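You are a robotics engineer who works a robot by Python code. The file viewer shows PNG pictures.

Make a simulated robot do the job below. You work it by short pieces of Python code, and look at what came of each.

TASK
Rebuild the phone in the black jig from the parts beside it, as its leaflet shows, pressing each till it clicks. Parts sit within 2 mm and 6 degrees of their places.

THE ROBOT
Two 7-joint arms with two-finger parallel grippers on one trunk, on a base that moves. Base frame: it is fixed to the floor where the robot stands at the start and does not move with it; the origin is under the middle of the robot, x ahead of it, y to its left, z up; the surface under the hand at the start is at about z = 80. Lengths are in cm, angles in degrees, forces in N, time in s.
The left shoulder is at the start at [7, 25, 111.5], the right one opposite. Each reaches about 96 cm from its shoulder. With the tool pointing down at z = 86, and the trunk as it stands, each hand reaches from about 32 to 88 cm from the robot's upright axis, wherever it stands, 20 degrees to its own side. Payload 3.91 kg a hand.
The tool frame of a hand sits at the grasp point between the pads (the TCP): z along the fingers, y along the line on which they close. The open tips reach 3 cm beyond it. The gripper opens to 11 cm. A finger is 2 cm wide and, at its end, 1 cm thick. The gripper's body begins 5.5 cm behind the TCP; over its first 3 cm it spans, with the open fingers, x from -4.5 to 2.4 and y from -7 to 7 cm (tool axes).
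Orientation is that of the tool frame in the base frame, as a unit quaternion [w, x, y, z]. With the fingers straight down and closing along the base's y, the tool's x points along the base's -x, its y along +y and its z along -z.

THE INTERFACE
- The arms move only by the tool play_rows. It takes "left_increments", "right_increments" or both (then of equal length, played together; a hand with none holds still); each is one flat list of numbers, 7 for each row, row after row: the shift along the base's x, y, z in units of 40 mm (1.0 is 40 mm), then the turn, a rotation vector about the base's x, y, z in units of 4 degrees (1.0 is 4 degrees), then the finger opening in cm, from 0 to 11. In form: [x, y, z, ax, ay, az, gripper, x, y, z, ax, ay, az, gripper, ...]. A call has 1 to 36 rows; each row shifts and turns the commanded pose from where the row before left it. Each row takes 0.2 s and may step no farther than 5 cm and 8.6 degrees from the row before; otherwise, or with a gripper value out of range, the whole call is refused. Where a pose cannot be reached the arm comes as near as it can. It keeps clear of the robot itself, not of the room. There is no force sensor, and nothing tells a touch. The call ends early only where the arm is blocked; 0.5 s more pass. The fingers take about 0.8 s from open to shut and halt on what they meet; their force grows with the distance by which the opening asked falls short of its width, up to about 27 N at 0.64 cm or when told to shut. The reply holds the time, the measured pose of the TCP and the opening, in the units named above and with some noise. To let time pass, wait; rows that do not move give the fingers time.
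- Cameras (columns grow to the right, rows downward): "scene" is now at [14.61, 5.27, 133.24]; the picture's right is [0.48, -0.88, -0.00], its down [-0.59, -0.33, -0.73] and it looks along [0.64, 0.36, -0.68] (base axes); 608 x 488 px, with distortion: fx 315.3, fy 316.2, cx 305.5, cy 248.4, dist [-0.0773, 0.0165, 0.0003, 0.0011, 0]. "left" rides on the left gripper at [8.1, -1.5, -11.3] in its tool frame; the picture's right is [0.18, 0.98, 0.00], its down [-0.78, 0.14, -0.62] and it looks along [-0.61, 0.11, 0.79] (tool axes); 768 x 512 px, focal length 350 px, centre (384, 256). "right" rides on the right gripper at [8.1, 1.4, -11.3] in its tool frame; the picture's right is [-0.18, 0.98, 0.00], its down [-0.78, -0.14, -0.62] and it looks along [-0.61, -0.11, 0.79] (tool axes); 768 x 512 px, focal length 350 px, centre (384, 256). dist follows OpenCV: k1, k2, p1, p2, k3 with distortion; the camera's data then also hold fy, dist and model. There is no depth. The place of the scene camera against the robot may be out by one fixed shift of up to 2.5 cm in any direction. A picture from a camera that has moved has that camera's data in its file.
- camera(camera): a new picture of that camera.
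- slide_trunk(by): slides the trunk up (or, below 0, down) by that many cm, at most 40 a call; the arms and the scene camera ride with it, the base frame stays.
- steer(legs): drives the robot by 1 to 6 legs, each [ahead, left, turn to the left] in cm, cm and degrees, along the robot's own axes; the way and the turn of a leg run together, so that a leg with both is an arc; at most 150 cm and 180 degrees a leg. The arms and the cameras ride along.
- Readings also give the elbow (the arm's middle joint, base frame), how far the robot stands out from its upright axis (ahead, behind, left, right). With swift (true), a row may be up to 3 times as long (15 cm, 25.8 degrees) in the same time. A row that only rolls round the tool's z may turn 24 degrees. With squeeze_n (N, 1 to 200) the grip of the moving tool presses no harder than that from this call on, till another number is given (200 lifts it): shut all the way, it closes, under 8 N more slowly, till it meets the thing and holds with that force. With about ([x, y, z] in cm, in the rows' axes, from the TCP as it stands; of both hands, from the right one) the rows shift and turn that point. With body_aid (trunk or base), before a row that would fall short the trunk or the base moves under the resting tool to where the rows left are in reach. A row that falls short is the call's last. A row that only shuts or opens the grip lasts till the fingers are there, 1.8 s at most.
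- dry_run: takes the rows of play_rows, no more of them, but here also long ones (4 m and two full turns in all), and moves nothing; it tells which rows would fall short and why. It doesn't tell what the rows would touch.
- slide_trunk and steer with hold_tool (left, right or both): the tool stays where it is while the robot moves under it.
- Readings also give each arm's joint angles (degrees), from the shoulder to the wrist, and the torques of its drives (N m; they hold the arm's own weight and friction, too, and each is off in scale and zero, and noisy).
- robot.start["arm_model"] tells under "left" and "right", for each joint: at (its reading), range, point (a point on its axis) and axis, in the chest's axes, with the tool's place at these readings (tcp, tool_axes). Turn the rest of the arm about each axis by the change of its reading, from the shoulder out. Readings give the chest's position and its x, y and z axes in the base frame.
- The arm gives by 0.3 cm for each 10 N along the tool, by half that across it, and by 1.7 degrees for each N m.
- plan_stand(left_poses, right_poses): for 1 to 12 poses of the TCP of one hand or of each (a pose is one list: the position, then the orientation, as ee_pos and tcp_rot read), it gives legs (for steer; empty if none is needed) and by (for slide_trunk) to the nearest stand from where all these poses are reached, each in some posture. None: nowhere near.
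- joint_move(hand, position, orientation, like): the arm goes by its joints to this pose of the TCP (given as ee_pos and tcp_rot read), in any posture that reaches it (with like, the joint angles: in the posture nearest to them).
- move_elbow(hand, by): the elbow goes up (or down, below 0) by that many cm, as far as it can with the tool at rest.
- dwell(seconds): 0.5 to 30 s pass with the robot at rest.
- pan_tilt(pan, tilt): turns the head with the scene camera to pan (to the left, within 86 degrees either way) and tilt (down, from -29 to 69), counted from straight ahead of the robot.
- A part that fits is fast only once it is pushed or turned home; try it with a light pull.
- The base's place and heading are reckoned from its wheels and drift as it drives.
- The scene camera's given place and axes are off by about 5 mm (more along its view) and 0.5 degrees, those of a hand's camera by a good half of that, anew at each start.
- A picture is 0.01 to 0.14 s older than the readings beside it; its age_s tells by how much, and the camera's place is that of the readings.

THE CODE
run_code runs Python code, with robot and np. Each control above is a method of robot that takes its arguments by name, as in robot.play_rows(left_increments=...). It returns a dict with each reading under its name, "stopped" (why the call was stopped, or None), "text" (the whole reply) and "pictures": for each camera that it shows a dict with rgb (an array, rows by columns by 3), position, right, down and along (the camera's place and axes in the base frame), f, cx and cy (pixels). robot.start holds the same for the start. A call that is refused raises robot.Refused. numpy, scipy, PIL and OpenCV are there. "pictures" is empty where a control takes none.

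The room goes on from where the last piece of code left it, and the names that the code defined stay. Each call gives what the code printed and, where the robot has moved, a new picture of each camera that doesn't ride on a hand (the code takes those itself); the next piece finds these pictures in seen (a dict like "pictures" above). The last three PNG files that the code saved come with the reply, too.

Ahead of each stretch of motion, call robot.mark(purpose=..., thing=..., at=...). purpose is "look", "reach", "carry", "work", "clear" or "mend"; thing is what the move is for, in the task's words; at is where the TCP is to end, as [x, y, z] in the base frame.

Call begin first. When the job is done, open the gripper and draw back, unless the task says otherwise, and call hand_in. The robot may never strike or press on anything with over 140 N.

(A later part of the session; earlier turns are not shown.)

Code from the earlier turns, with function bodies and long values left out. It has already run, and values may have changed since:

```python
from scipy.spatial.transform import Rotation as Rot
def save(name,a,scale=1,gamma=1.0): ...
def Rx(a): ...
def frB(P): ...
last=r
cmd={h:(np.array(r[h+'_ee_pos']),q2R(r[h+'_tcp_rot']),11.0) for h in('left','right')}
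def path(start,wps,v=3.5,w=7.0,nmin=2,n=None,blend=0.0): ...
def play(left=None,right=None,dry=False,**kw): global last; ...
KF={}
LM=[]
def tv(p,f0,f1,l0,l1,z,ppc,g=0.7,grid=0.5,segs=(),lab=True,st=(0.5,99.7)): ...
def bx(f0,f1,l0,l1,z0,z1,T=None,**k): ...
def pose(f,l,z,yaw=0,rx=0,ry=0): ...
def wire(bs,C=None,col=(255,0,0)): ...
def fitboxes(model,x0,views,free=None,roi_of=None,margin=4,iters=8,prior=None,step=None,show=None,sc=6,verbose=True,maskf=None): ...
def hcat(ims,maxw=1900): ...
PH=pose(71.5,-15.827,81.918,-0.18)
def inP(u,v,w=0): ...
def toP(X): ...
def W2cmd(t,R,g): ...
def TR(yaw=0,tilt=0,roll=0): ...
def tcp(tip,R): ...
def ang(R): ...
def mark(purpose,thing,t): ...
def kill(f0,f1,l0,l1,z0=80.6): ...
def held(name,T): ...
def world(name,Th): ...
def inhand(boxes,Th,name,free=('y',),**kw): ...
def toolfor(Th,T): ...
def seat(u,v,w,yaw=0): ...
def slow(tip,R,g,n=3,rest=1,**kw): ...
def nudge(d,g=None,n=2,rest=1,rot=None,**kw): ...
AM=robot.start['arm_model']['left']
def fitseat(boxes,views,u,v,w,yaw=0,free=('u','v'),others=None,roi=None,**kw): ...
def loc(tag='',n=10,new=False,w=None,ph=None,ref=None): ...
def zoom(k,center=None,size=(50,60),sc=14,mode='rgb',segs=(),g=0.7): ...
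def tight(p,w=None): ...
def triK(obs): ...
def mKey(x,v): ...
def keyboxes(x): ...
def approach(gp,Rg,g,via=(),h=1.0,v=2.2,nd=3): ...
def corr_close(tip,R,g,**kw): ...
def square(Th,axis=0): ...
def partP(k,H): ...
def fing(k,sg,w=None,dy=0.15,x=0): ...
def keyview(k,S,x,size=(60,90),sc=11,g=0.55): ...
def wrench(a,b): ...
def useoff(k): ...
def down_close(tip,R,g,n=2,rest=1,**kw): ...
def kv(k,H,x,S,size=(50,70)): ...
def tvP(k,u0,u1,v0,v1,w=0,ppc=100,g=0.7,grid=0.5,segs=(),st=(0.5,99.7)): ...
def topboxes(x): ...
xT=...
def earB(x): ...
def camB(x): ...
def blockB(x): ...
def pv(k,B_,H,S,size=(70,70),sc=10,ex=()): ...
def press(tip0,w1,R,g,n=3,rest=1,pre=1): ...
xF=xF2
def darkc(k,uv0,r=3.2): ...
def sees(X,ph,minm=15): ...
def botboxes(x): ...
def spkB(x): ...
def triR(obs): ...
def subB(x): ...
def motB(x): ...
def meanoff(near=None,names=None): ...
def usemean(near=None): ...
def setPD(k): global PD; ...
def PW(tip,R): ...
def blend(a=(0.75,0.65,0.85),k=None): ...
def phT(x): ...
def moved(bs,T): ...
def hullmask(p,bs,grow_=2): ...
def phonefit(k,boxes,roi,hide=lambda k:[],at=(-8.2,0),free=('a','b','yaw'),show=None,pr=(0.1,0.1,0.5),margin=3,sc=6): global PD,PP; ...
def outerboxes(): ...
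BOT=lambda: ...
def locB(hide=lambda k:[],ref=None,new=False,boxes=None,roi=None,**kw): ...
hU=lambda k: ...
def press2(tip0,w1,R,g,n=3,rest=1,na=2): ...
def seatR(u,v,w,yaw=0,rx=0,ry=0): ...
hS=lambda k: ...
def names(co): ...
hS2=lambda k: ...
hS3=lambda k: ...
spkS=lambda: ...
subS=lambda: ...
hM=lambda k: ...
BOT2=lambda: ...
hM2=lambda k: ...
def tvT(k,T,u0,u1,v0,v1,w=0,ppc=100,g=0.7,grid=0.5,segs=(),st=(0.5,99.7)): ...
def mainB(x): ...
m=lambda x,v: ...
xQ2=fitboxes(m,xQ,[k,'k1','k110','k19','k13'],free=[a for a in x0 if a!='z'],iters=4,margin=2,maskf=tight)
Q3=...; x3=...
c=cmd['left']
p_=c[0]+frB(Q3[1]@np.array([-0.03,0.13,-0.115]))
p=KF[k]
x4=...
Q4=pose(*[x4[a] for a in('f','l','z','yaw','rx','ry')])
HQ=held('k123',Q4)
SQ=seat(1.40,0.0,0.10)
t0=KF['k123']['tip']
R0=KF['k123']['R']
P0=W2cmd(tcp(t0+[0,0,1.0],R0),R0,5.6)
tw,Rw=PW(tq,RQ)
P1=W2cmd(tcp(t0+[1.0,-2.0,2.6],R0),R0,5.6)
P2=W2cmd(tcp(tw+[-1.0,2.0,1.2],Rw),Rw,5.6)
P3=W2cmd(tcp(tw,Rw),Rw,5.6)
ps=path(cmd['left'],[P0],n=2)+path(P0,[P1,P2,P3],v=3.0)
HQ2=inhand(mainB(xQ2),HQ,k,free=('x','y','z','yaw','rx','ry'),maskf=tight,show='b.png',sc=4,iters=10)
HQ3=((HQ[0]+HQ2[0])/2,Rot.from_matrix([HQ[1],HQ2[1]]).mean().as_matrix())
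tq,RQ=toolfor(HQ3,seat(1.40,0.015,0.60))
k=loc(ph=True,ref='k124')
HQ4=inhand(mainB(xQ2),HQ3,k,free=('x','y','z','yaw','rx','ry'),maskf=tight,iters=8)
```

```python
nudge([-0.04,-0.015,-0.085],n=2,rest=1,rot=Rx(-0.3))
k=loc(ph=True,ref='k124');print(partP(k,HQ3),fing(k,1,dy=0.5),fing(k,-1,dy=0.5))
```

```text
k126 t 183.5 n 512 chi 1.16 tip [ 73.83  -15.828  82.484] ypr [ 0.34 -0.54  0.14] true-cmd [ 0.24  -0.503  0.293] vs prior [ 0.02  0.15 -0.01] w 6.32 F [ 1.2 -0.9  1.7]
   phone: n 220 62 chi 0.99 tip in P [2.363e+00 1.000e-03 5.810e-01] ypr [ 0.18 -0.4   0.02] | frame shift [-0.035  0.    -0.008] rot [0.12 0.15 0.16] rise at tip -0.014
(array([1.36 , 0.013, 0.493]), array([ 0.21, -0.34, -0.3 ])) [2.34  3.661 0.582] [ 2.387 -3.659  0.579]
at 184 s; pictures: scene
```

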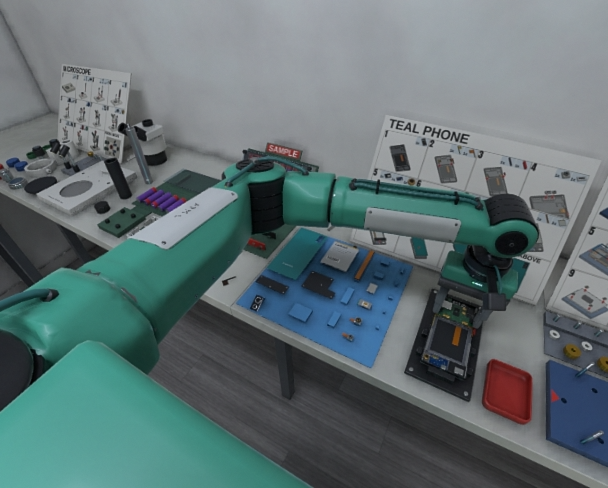

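```python
mark('clear','main board',tcp(KF['k126']['tip']+[0,0,0.6],RQ))
c=cmd['left']
play([(c[0],c[1],6.8),(c[0],c[1],6.8)]+path((c[0],c[1],6.8),[(c[0]+frB(np.array([0.3,0,0.65])),c[1],6.8)],n=2),squeeze_n=200)
# forget the phone's landmarks that the board now hides
nk=0
for l in LM:
    q=toP(l['X'])
    if l.get('alive',True) and 1.2<q[0]<6.4 and abs(q[1])<3.3 and q[2]<0.35 and not(q[0]>3.6 and q[1]<-1.9) and not (q[0]>5.7 and q[1]<1.1): l['alive']=False;nk+=1
print(nk)
k=loc(ph=True,ref='k124')
xs=fitseat(mainB(xQ2),[k],1.38,0.01,0.2,0,free=('u','v','w','yaw','rx','ry'),others=[],maskf=tight,show='b.png',sc=5,iters=10,margin=1)
save('a.png',KF[k]['rgb'][::-1,::-1][190:420,230:540],4,0.8)
```

```text
173
k127 t 185.0 n 582 chi 1.12 tip [ 74.072 -15.741  83.167] ypr [ 0.36 -1.08  0.03] true-cmd [ 0.211 -0.41   0.325] vs prior [-0.06  0.06  0.02] w 6.82 F [-0.5  0.2  1. ]
   phone: n 230 61 chi 0.86 tip in P [2.564 0.192 1.259] ypr [ 1.12 -0.98 -0.  ] | frame shift [ 0.002 -0.063 -0.006] rot [ 0.04  0.1  -0.76] rise at tip -0.010
rms {'k127p': 9.2} u=1.416(0.004) v=0.003(0.003) w=0.195(0.007) yaw=-0.288(0.054) rx=-0.363(0.111) ry=-0.385(0.088)
at 185 s; pictures: scene, b.png, a.png
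```

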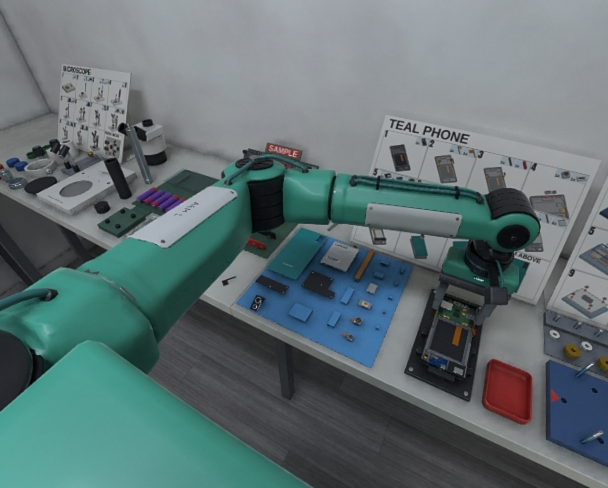

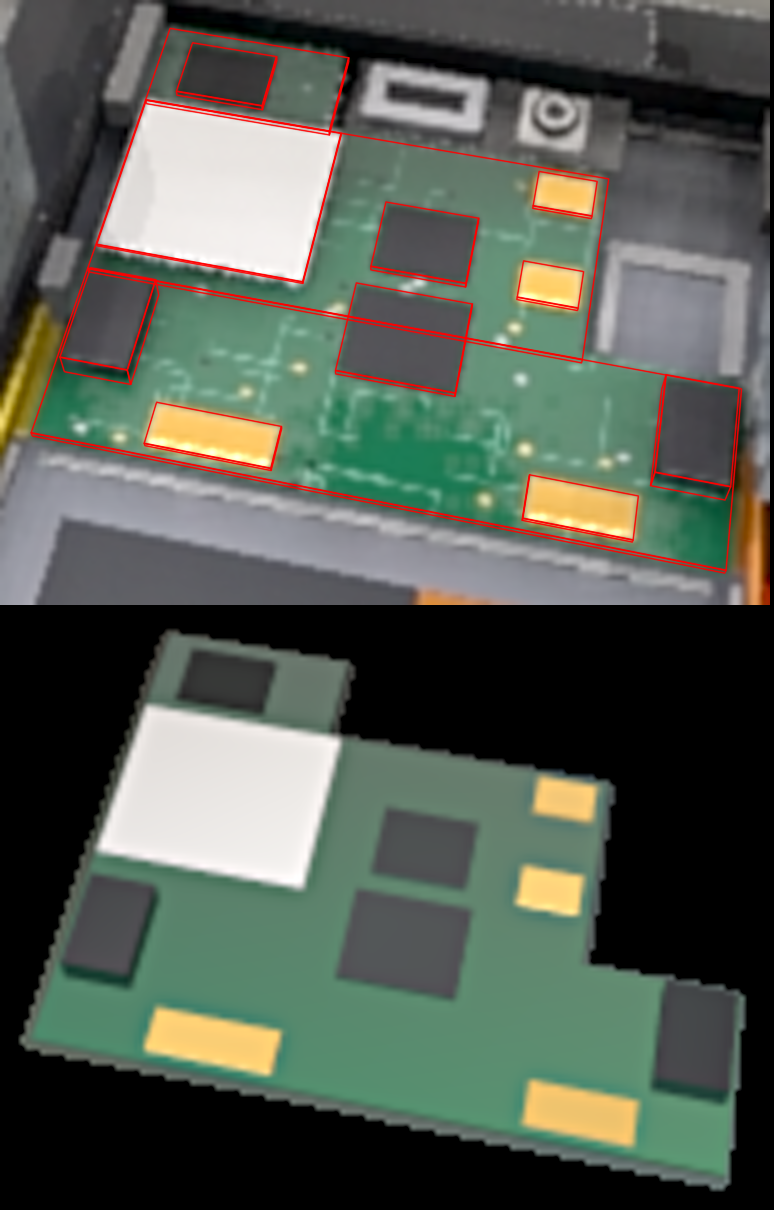

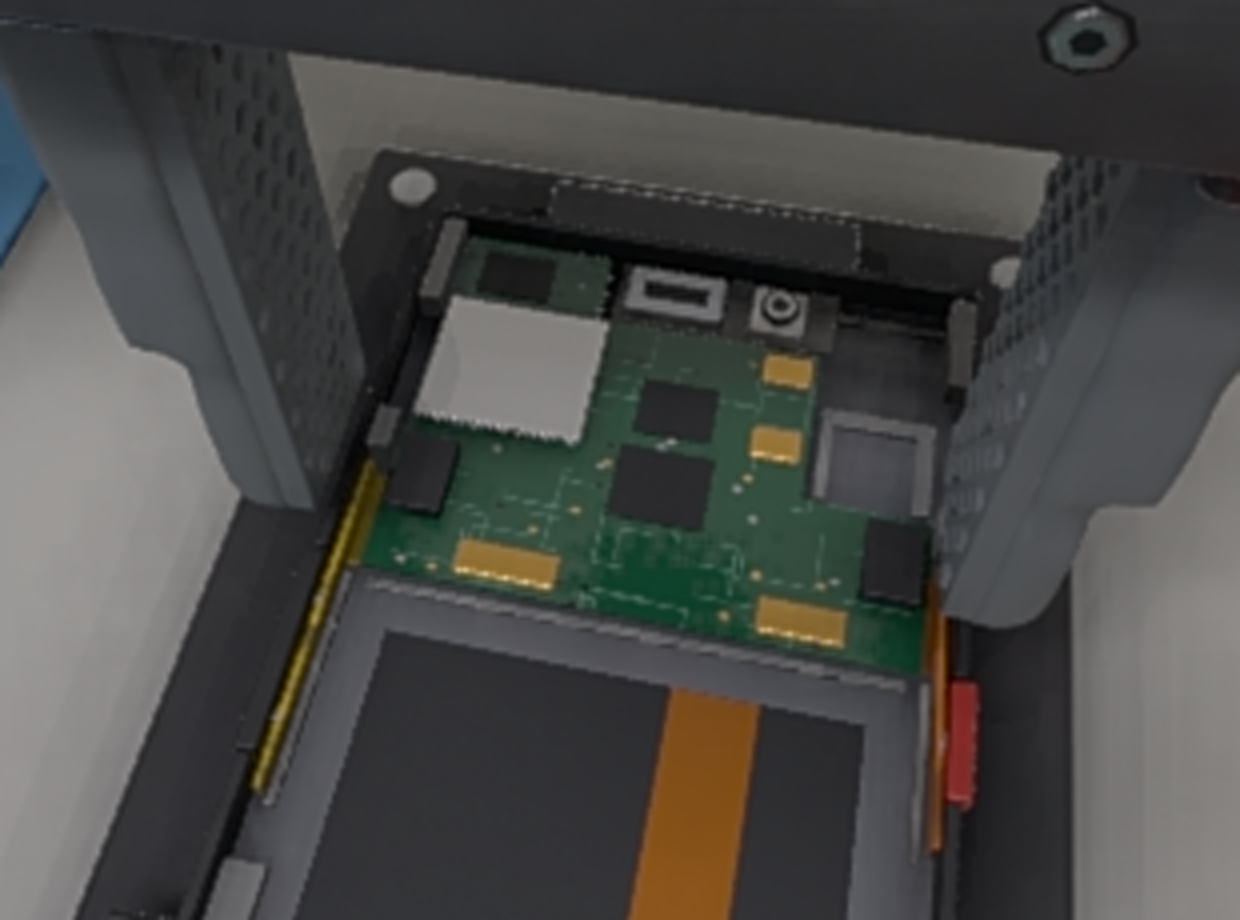

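```python
Rp=PH[1]@TR(0,0,0)
mark('work','main board',tcp(inP(3.55,-0.17,0.25),Rp))
blend()
c=cmd['left'];P0=W2cmd(tcp(inP(3.55,-0.17,0.95),Rp),Rp,0.1);P1=W2cmd(tcp(inP(3.55,-0.17,-0.30),Rp),Rp,0.1)
ps=[(a,b,0.1) for a,b,_ in path(c,[P0],n=4)]+path(P0,[P1],n=4)+[P1]
play(ps)
k=loc(ph=True,ref='k127');print(fing(k,1),fing(k,-1))
save('a.png',KF[k]['rgb'][::-1,::-1][190:420,230:540],4,0.8)
```

```text
k128 t 186.9 n 457 chi 1.22 tip [ 75.025 -16.146  82.038] ypr [-1.11 -0.08  0.21] true-cmd [ 0.178 -0.468  0.735] vs prior [0.08 0.06 0.07] w 0.0 F [-0.8  0.8  9.7]
   phone: n 223 61 chi 0.95 tip in P [ 3.522 -0.192  0.133] ypr [-0.34  0.1   0.22] | frame shift [ 0.006 -0.069 -0.003] rot [-0.01  0.17 -0.78] rise at tip -0.013
[ 3.522 -0.042  0.133] [ 3.521 -0.342  0.132]
at 187 s; pictures: scene, a.png
```

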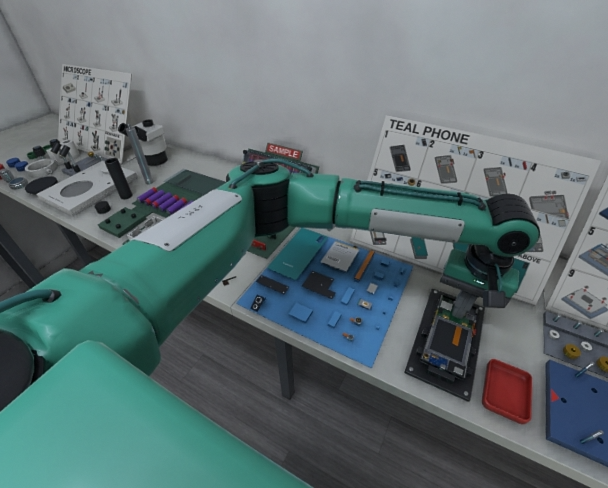

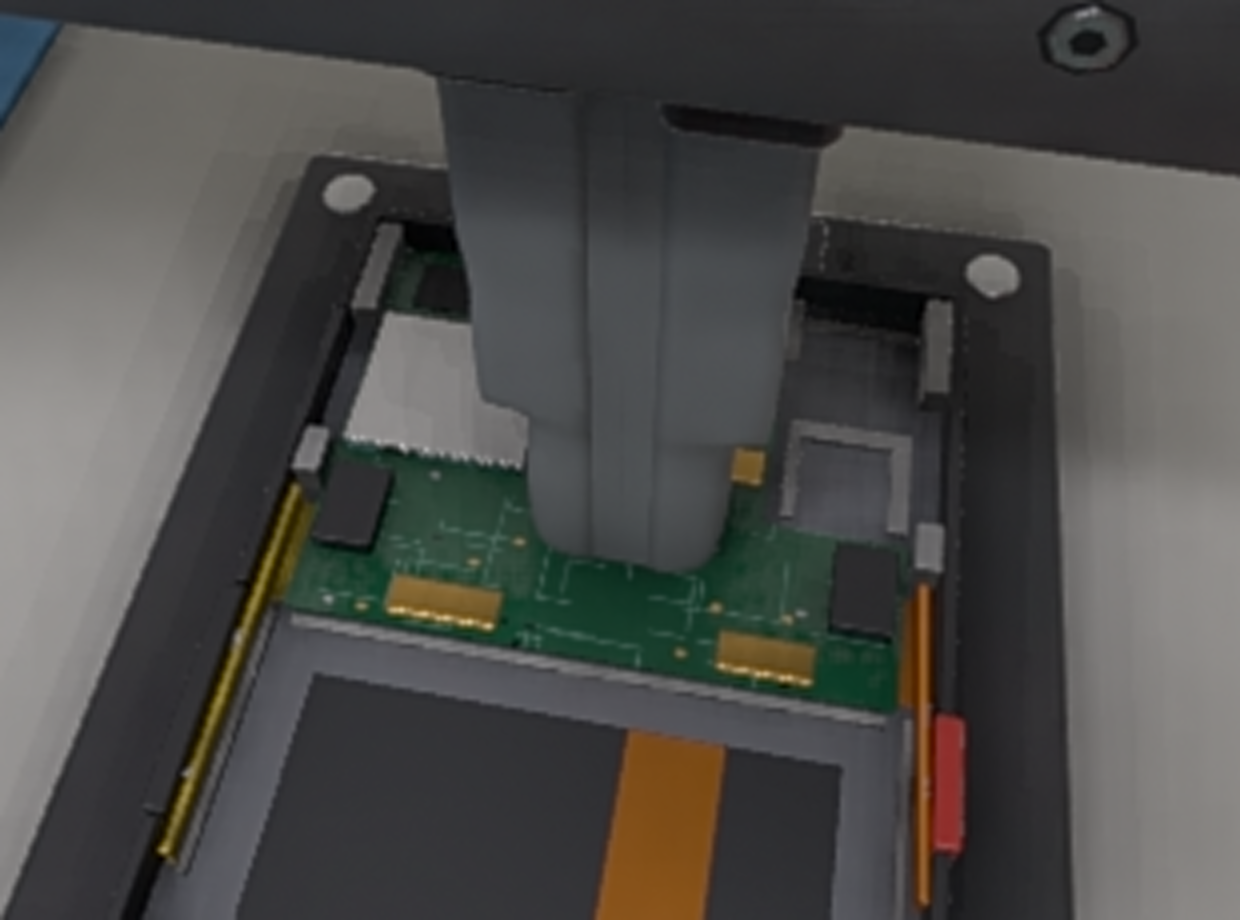

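```python
xs=fitseat(mainB(xQ2),[k],1.40,0.0,0.12,0,free=('u','v','w','yaw','rx','ry'),others=[],maskf=tight,show='b.png',sc=5,iters=10,margin=1)
```

```text
rms {'k128p': 9.8} u=1.405(0.006) v=0.031(0.004) w=0.078(0.011) yaw=-0.282(0.093) rx=-0.544(0.230) ry=-0.399(0.223)
at 187 s; pictures: b.png
```

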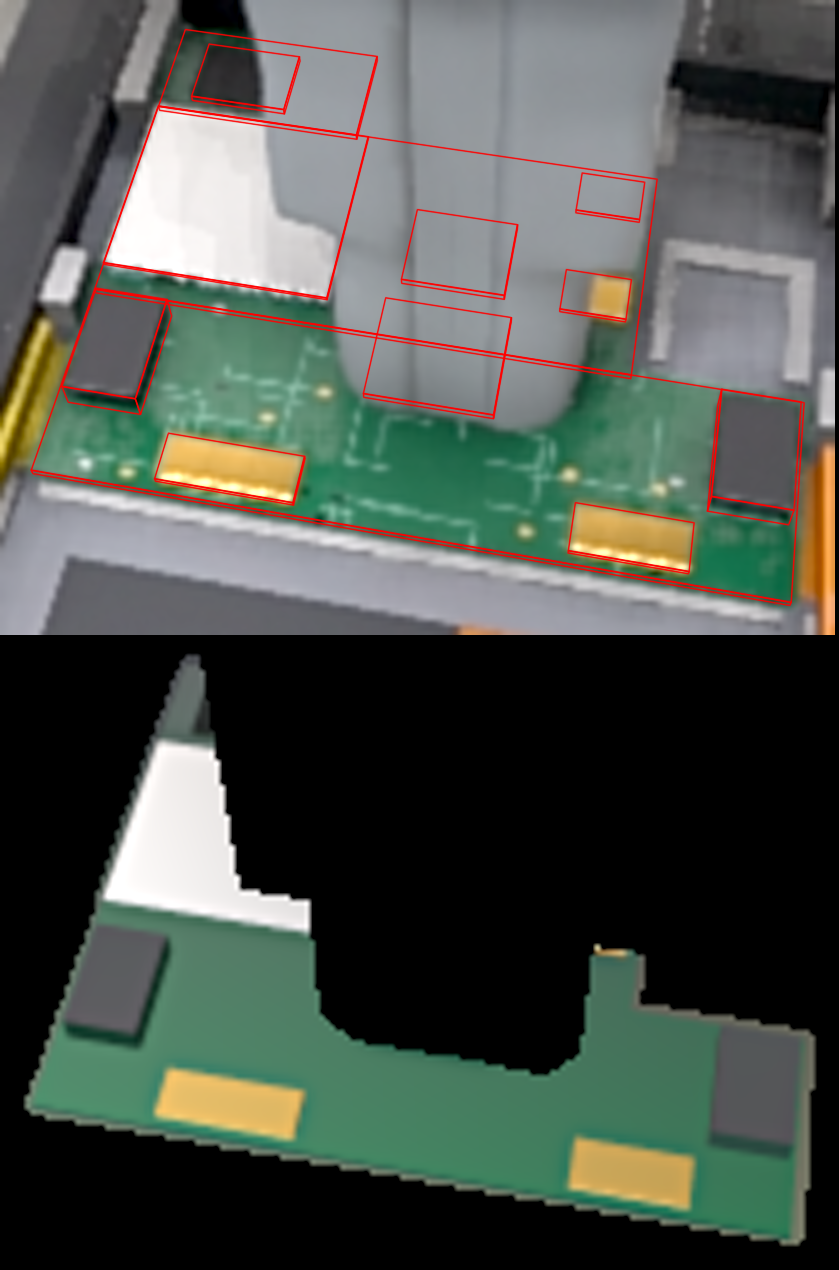

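```python
for nm,X in dict(shield=(74,0.5,81.2),sim=(70,0.7,81.2),big=(65.5,0.3,81.3),small=(61,0.3,81.3)).items():
    s_=sorted(sees(np.array(X),False,12),key=lambda a:a[1]);print(nm,s_[:22])
```

```text
shield [('k100', 9.6, [-6.0, -1.0, 7.0]), ('k101', 9.6, [-6.0, -1.0, 7.0]), ('k99', 10.4, [-7.0, -1.0, 8.0]), ('k91', 14.3, [-3.0, -1.0, 14.0]), ('k92', 14.3, [-3.0, -1.0, 14.0]), ('k53', 14.6, [-6.0, -5.0, 12.0]), ('k90', 14.8, [-3.0, -1.0, 15.0]), ('k52', 15.1, [-6.0, -5.0, 13.0]), ('k69', 16.5, [-6.0, -8.0, 13.0]), ('k68', 17.1, [-6.0, -8.0, 14.0]), ('k2', 18.9, [-12.0, 4.0, 14.0]), ('k3', 18.9, [-12.0, 4.0, 14.0]), ('k1', 19.0, [-12.0, 3.0, 14.0]), ('M1', 19.6, [-7.0, -6.0, 17.0]), ('M2', 20.2, [-12.0, 3.0, 16.0]), ('k4', 20.3, [-12.0, 3.0, 16.0]), ('k39', 20.4, [-2.0, -11.0, 17.0]), ('k44', 22.8, [-10.0, -14.0, 15.0]), ('k6', 22.9, [-10.0, -14.0, 15.0]), ('k7', 22.9, [-10.0, -14.0, 15.0]), ('k45', 22.9, [-10.0, -14.0, 15.0]), ('k46', 22.9, [-10.0, -14.0, 15.0])]
sim [('k69', 15.6, [-2.0, -8.0, 13.0]), ('k68', 16.3, [-2.0, -8.0, 14.0]), ('k2', 16.6, [-8.0, 3.0, 14.0]), ('k3', 16.6, [-8.0, 3.0, 14.0]), ('k1', 16.7, [-8.0, 3.0, 14.0]), ('k81', 17.1, [-9.0, -5.0, 14.0]), ('k80', 17.2, [-8.0, -5.0, 14.0]), ('k79', 17.4, [-9.0, -5.0, 14.0]), ('k82', 17.4, [-9.0, -5.0, 14.0]), ('k83', 17.4, [-9.0, -5.0, 14.0]), ('k78', 17.6, [-8.0, -5.0, 15.0]), ('M2', 18.1, [-8.0, 3.0, 16.0]), ('k4', 18.2, [-8.0, 3.0, 16.0]), ('M1', 18.7, [-3.0, -7.0, 17.0]), ('k44', 21.5, [-6.0, -14.0, 15.0]), ('k45', 21.5, [-6.0, -14.0, 15.0]), ('k46', 21.5, [-6.0, -14.0, 15.0]), ('k6', 21.6, [-6.0, -14.0, 15.0]), ('k7', 21.6, [-6.0, -14.0, 15.0]), ('k47', 21.6, [-7.0, -14.0, 15.0]), ('k12', 21.7, [-7.0, -12.0, 16.0]), ('k16', 21.9, [-20.0, 2.0, 9.0])]
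big [('k1', 15.0, [-4.0, 4.0, 14.0]), ('k2', 15.0, [-3.0, 4.0, 14.0]), ('k3', 15.0, [-3.0, 4.0, 14.0]), ('k81', 15.1, [-4.0, -5.0, 14.0]), ('k80', 15.3, [-4.0, -5.0, 14.0]), ('k79', 15.4, [-4.0, -5.0, 14.0]), ('k82', 15.4, [-4.0, -5.0, 14.0]), ('k83', 15.4, [-4.0, -5.0, 14.0]), ('k78', 15.8, [-4.0, -5.0, 14.0]), ('k112', 16.4, [-7.0, -5.0, 14.0]), ('k111', 16.5, [-7.0, -5.0, 14.0]), ('M2', 16.6, [-4.0, 3.0, 16.0]), ('k4', 16.7, [-3.0, 3.0, 16.0]), ('k110', 17.1, [-7.0, -5.0, 15.0]), ('k15', 17.8, [-15.0, 3.0, 9.0]), ('k16', 18.0, [-15.0, 3.0, 9.0]), ('k19', 18.2, [-15.0, 4.0, 9.0]), ('k20', 18.3, [-16.0, 4.0, 9.0]), ('k18', 18.4, [-15.0, 2.0, 10.0]), ('k14', 18.5, [-15.0, 2.0, 10.0]), ('k17', 18.6, [-15.0, 1.0, 11.0]), ('k123', 20.2, [-12.0, 8.0, 14.0])]
small [('k15', 14.1, [-11.0, 3.0, 9.0]), ('k16', 14.3, [-11.0, 3.0, 9.0]), ('k19', 14.6, [-11.0, 4.0, 9.0]), ('k20', 14.7, [-11.0, 4.0, 9.0]), ('k18', 14.9, [-11.0, 2.0, 10.0]), ('k14', 15.0, [-11.0, 2.0, 10.0]), ('k111', 15.1, [-3.0, -5.0, 14.0]), ('k112', 15.1, [-3.0, -5.0, 14.0]), ('k17', 15.2, [-10.0, 1.0, 11.0]), ('k13', 15.7, [-6.0, -3.0, 14.0]), ('k110', 15.8, [-3.0, -5.0, 15.0]), ('k123', 17.9, [-7.0, 8.0, 14.0]), ('k122', 18.2, [-8.0, 8.0, 14.0]), ('k121', 18.4, [-8.0, 8.0, 15.0]), ('k119', 20.5, [-5.0, -13.0, 15.0]), ('k118', 20.7, [-5.0, -13.0, 15.0]), ('k120', 21.6, [-5.0, -13.0, 17.0]), ('k98', 22.5, [-5.0, -16.0, 15.0]), ('k93', 22.6, [-4.0, -14.0, 17.0]), ('k117', 22.6, [-5.0, -15.0, 16.0]), ('k96', 22.8, [-5.0, -16.0, 15.0]), ('k116', 22.8, [-5.0, -17.0, 15.0])]
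at 187 s; pictures: none, as the robot has not moved
```

```python
def row(X,ks,size=(90,80),sc=5): return hcat([zoom(k_,center=np.array(X),size=size,sc=sc) for k_ in ks],maxw=4000)
def vcat(ims):
    W_=max(i.shape[1] for i in ims);return np.vstack([np.pad(i,((0,4),(0,W_-i.shape[1]),(0,0))) for i in ims])
save('a.png',vcat([row((74,0.5,81.1),['k99','k100','k91','k53'],(110,100),4),row((70,0.7,81.1),['k69','k1','k81','M2'],(88,80),5)]))
save('b.png',vcat([row((65.5,0.3,81.2),['k1','k81','k112','k15'],(72,66),6),row((61,0.3,81.2),['k15','k111','k13','k123'],(72,66),6)]))
```

```text
at 187 s; pictures: a.png, b.png
```

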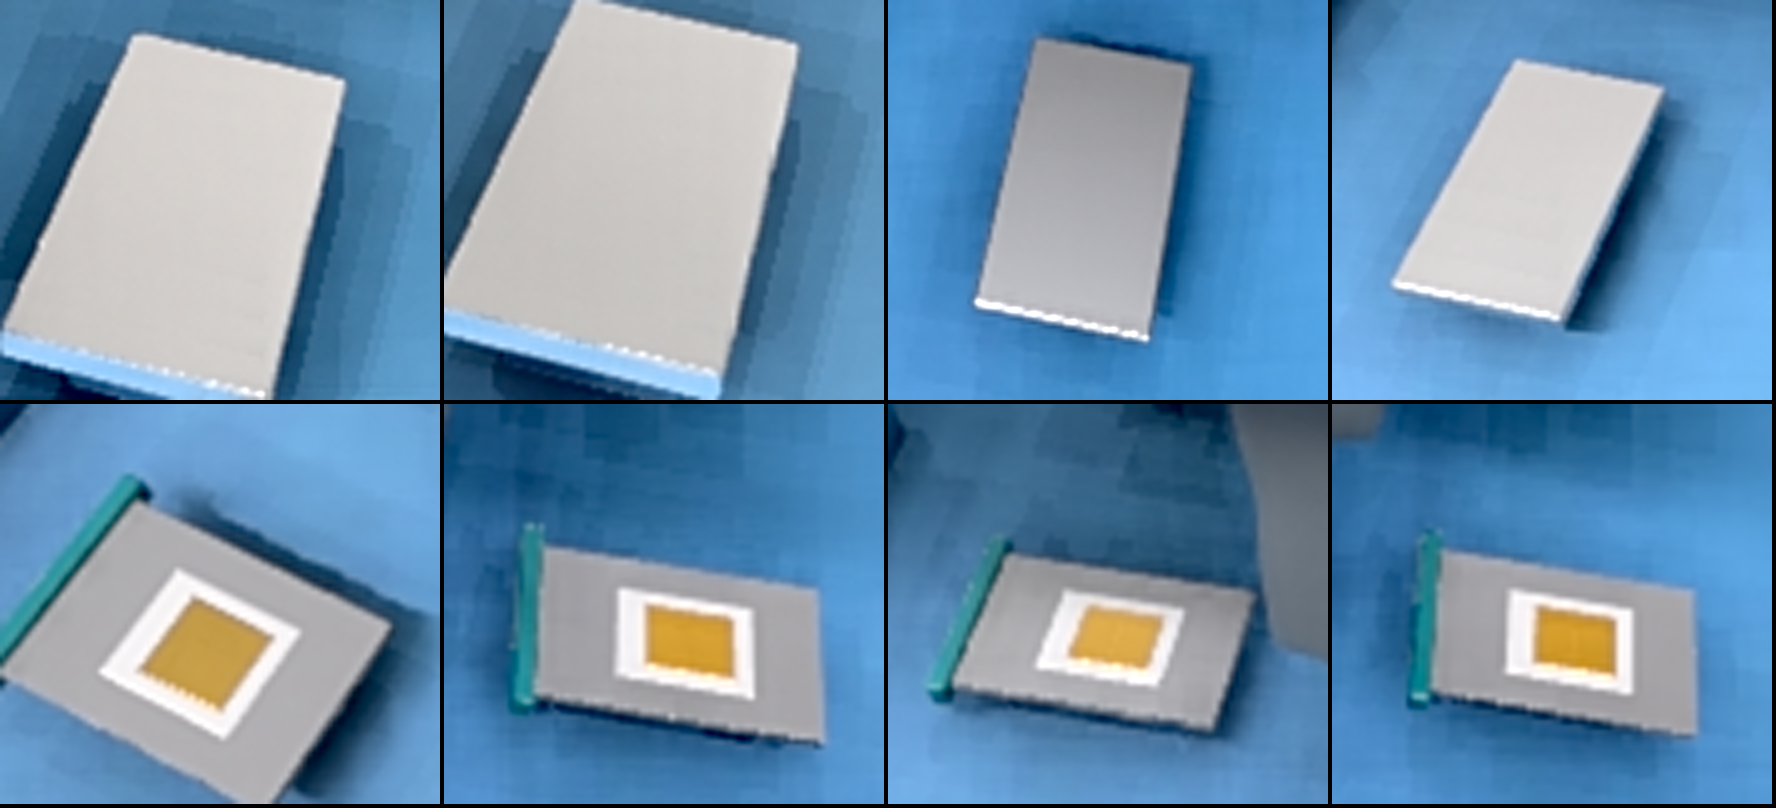

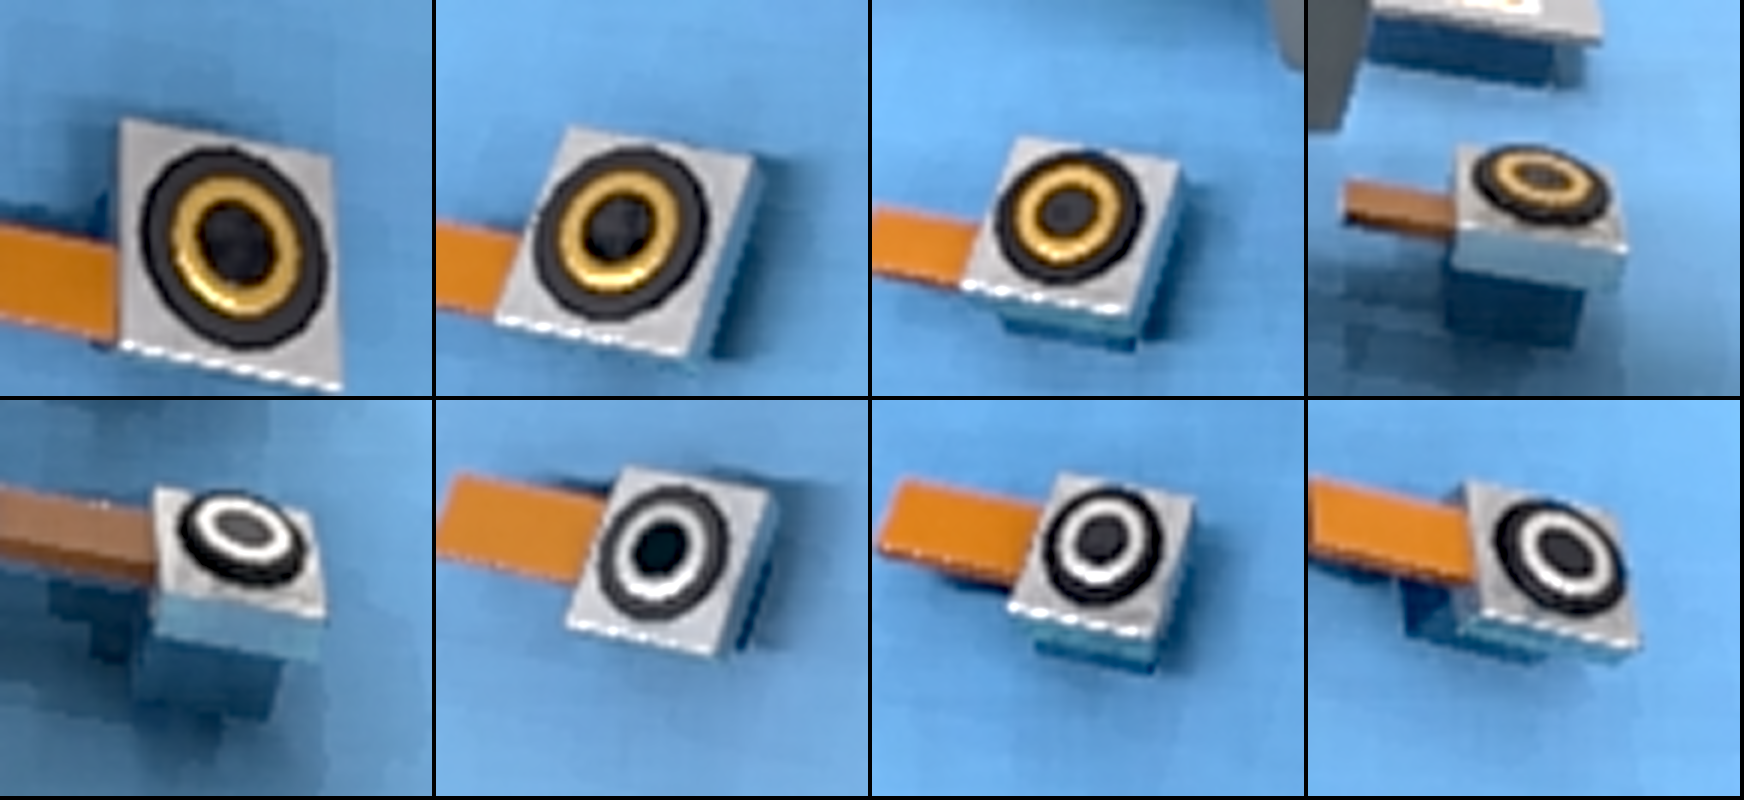

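```python
print(xF)
save('a.png',hcat([tv('k91',72,76.5,-1,2,81.25,100),tv('k1',68.3,71.3,-1.5,2.7,81.2,100),tv('k81',64,67,-1.5,2.2,81.45,100),tv('k111',59.3,62.3,-1.5,2.2,81.45,100)]))
```

```text
{'f': 69.83669348039122, 'l': -3.404049903424175, 'z': 81.09, 'yaw': 0.02087282109235968, 'A': 0.6947807375648888, 'Bw': 0.6920828332982094, 'H': 0.2741607153638783, 'o': 0.002299186736745266, 'D': 0.49294944986426636, 'D2': 0.39499653140602925, 'D3': 0.2550420968293489, 'h': 0.15369517261042576, 'pf': 0.073557491793577, 'pl': -0.004232076674335367, 'pL': 0.5635149081443382, 'pW': 0.45675901956593984}
at 187 s; pictures: a.png
```

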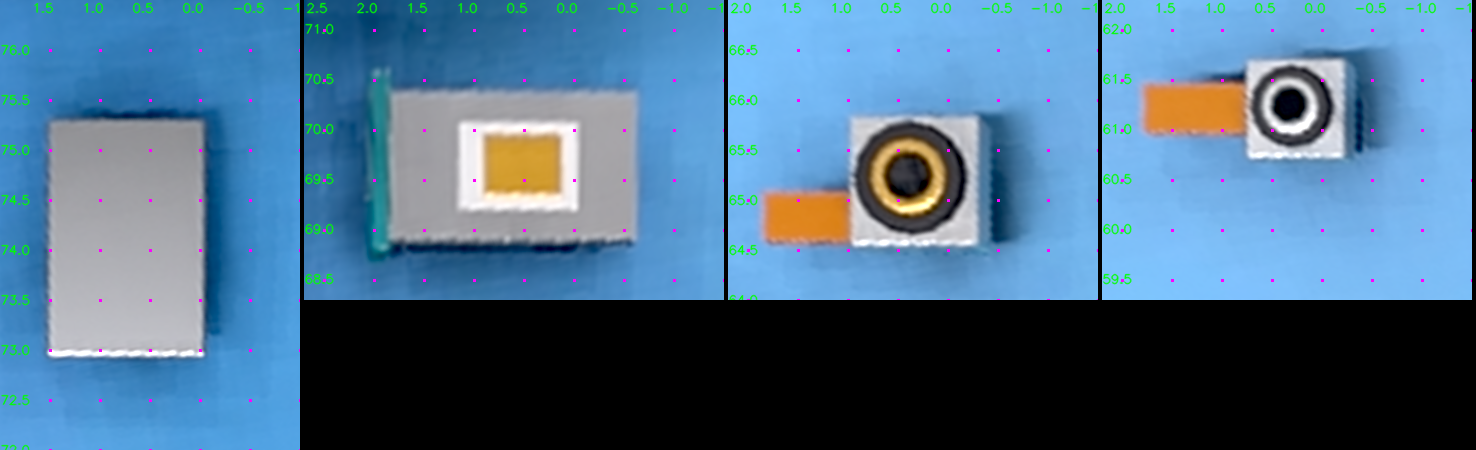

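```python
def rcamB(x):
    def f(T):
        A=x['A']/2;H=x['H'];h=x['h']
        cyl=lambda D,z,g:bx(-D/2,D/2,-D/2,D/2,H,z,T,g=g,n=20)
        return [bx(-A,A,-A,A,0,H,T,g=0),cyl(x['D'],H+h,1),cyl(x['D2'],H+h+0.005,2),cyl(x['D3'],H+h+0.01,3),bx(x['t0'],x['t1'],A,x['tl'],x['tz']-x['th'],x['tz'],T,g=4)]
    return f
PO=lambda x:pose(x['f'],x['l'],x['z'],x['yaw'],x.get('rx',0),x.get('ry',0))
x0=dict(f=65.2,l=0.35,z=81.09,yaw=0,A=1.27,H=0.4,h=0.08,D=1.08,D2=0.76,D3=0.48,t0=-0.55,t1=-0.05,tl=1.55,tz=0.25,th=0.03,pf=0,pl=0.15,pL=1.0,pW=1.0)
fr=[a for a in x0 if a not in('z','th')]
xG=fitboxes(lambda x,v:rcamB(x)(PO(x))+blockB(x),x0,['k1','k81','k112','k15','k19','k123'],free=fr,iters=16,show='a.png',sc=4,margin=3)
x0=dict(f=61.2,l=0.28,z=81.09,yaw=0,A=0.97,H=0.4,h=0.08,D=0.8,D2=0.56,D3=0.35,t0=-0.25,t1=0.25,tl=1.55,tz=0.25,th=0.03,pf=0,pl=0.15,pL=0.8,pW=0.9)
xH=fitboxes(lambda x,v:rcamB(x)(PO(x))+blockB(x),x0,['k111','k13','k15','k19','k123','k119'],free=fr,iters=16,show='b.png',sc=4,margin=3)
```

```text
rms {'k1': 10.3, 'k81': 10.3, 'k112': 10.7, 'k15': 9.2, 'k19': 9.0, 'k123': 10.7} f=65.186(0.001) l=0.326(0.001) yaw=0.137(0.103) A=1.285(0.002) H=0.405(0.002) h=0.151(0.002) D=1.089(0.002) D2=0.733(0.002) D3=0.494(0.003) t0=-0.592(0.005) t1=-0.079(0.003) tl=1.536(0.003) tz=0.310(0.004) pf=0.029(0.004) pl=0.130(0.003) pL=0.981(0.008) pW=1.232(0.005)
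rms {'k111': 10.8, 'k13': 13.8, 'k15': 7.4, 'k19': 7.6, 'k123': 12.7, 'k119': 9.2} f=61.212(0.001) l=0.256(0.001) yaw=0.351(0.111) A=0.982(0.002) H=0.385(0.002) h=0.150(0.002) D=0.787(0.002) D2=0.572(0.002) D3=0.367(0.002) t0=-0.251(0.005) t1=0.264(0.003) tl=1.538(0.003) tz=0.326(0.003) pf=0.103(0.003) pl=0.170(0.002) pL=0.799(0.006) pW=1.097(0.004)
at 187 s; pictures: a.png, b.png
```

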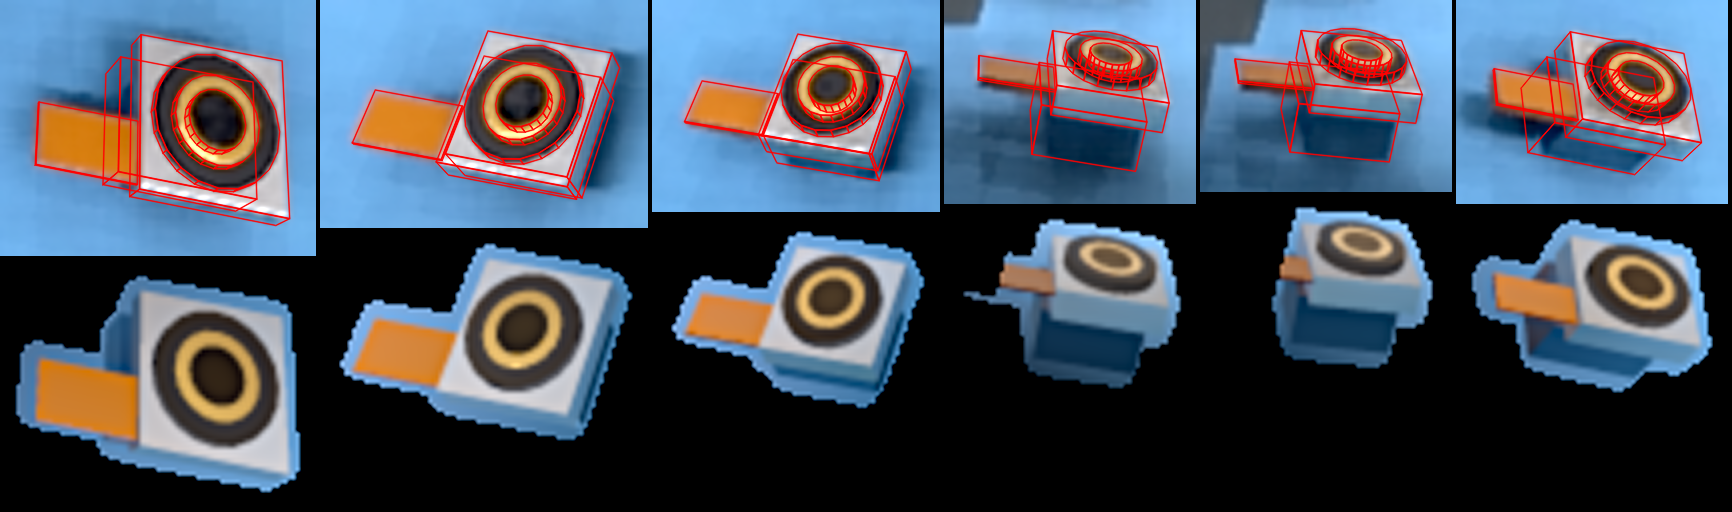

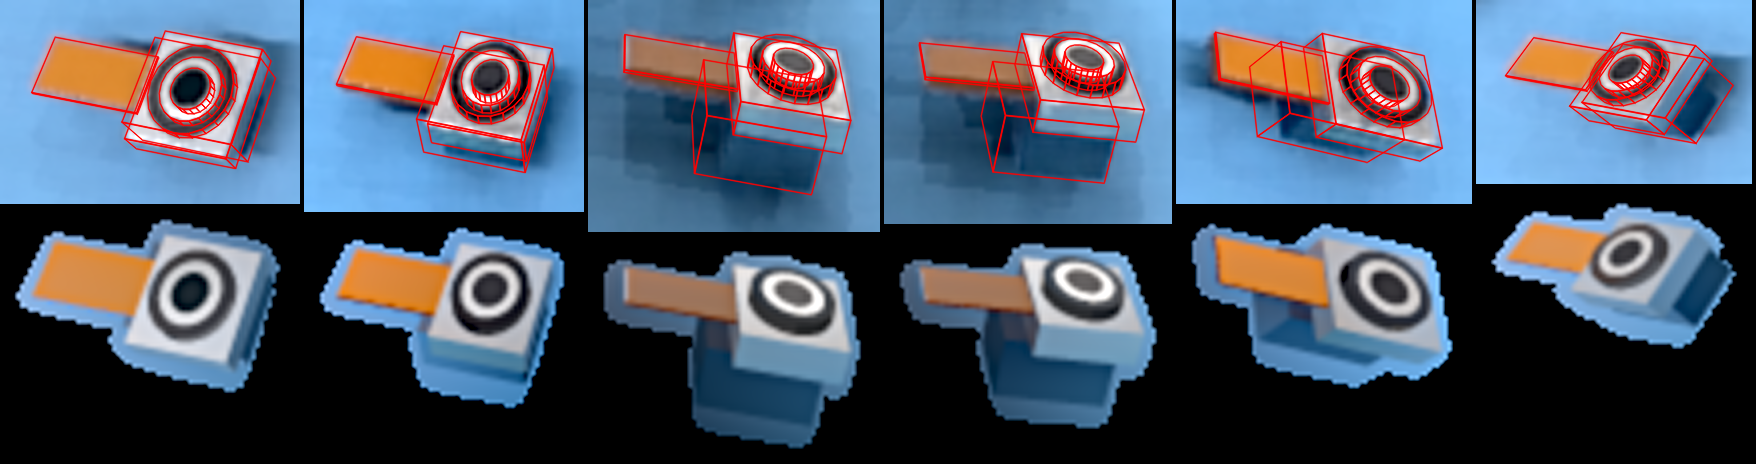

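```python
print(last['left_joint angles']);print(AM['range'])
useoff('k127')
for yw in(-90,90):
    R9=TR(yw,0,0)
    wps=[(inP(3.5,0,2.5),TR(0),2),(np.array([65.2,0.3,83.5]),R9,2),(np.array([65.2,0.3,81.3]),R9,2),(np.array([61.2,0.3,81.3]),R9,2),(np.array([74.2,0.7,81.2]),R9,2),(inP(5.4,-2.5,0.5),R9,2),(inP(4.3,6.5,0.2),R9,2)]
    P=[W2cmd(tcp(a,R),R,g) for a,R,g in wps]
    print(yw);r=play(P,dry=True)
```

```text
[79.2, 12.0, -86.6, 86.3, 79.2, -90.6, 73.6]
[[-66.0, 170.0], [-23.0, 147.0], [-147.0, 147.0], [2.0, 144.0], [-164.0, 164.0], [-115.0, 115.0], [-172.0, 172.0]]
-90
every row is in reach
90
every row is in reach
at 187 s; pictures: scene
```

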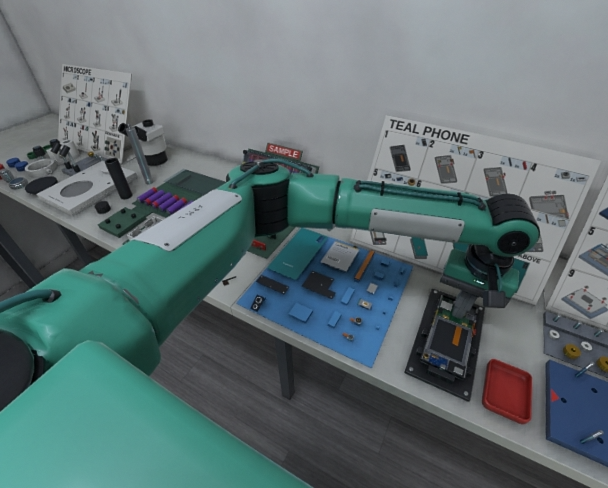

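```python
def shB(x): return lambda T:[bx(-x['L']/2,x['L']/2,-x['W']/2,x['W']/2,0,x['H'],T,g=0)]
x0=dict(f=74.13,l=0.74,z=81.09,yaw=0,L=2.35,W=1.55,H=0.18,pf=0,pl=0,pL=1.7,pW=1.1)
xSh=fitboxes(lambda x,v:shB(x)(PO(x))+blockB(x),x0,['k99','k100','k91','k53','k1','k69'],free=[a for a in x0 if a!='z'],iters=14,show='a.png',sc=3,margin=3)
def simB(x):
    def f(T):
        return [bx(-x['W']/2,x['W']/2,-x['L'],0,x['p0'],x['p1'],T,g=0),bx(-x['C']/2,x['C']/2,0,x['ct'],0,x['ch'],T,g=1),bx(-x['sw']/2,x['sw']/2,x['s0'],x['s1'],x['p1']-0.01,x['p1']+0.004,T,g=2),bx(-x['gw']/2,x['gw']/2,x['g0'],x['g1'],x['p1']-0.01,x['p1']+x['gh'],T,g=3)]
    return f
x0=dict(f=69.65,l=1.85,z=81.03,yaw=0,W=1.5,L=2.47,p0=0.06,p1=0.16,C=1.86,ct=0.15,ch=0.25,sw=0.88,s0=-1.88,s1=-0.7,gw=0.62,g0=-1.7,g1=-0.95,gh=0.015,pf=0,pl=-1.1,pL=1.0,pW=1.8)
blk=lambda x:blockB(dict(x,z=81.09))
xSi=fitboxes(lambda x,v:simB(x)(PO(x))+blk(x),x0,['k69','k1','k81','k15','k19','k123','k12'],iters=16,show='b.png',sc=4,margin=3,maskf=tight)
```

```text
rms {'k99': 2.8, 'k100': 3.6, 'k91': 7.4, 'k53': 5.7, 'k1': 4.9, 'k69': 4.8} f=74.111(0.000) l=0.743(0.000) yaw=-0.194(0.012) L=2.361(0.001) W=1.570(0.000) H=0.176(0.001) pf=-0.019(0.002) pl=-0.079(0.003) pL=1.729(0.004) pW=1.229(0.005)
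rms {'k69': 7.1, 'k1': 5.3, 'k81': 5.7, 'k15': 6.7, 'k19': 7.6, 'k12': 6.6} f=69.651(0.001) l=1.858(0.001) z=81.032(0.008) yaw=-0.159(0.035) W=1.495(0.002) L=2.488(0.002) p0=0.044(0.009) p1=0.165(0.008) C=1.747(0.007) ct=0.178(0.004) ch=0.275(0.009) sw=0.876(0.001) s0=-1.893(0.002) s1=-0.693(0.002) gw=0.609(0.002) g0=-1.726(0.002) g1=-0.964(0.002) gh=0.024(0.003) pf=0.035(0.003) pl=-1.161(0.014) pL=1.028(0.006) pW=2.190(0.025)
at 187 s; pictures: a.png, b.png
```

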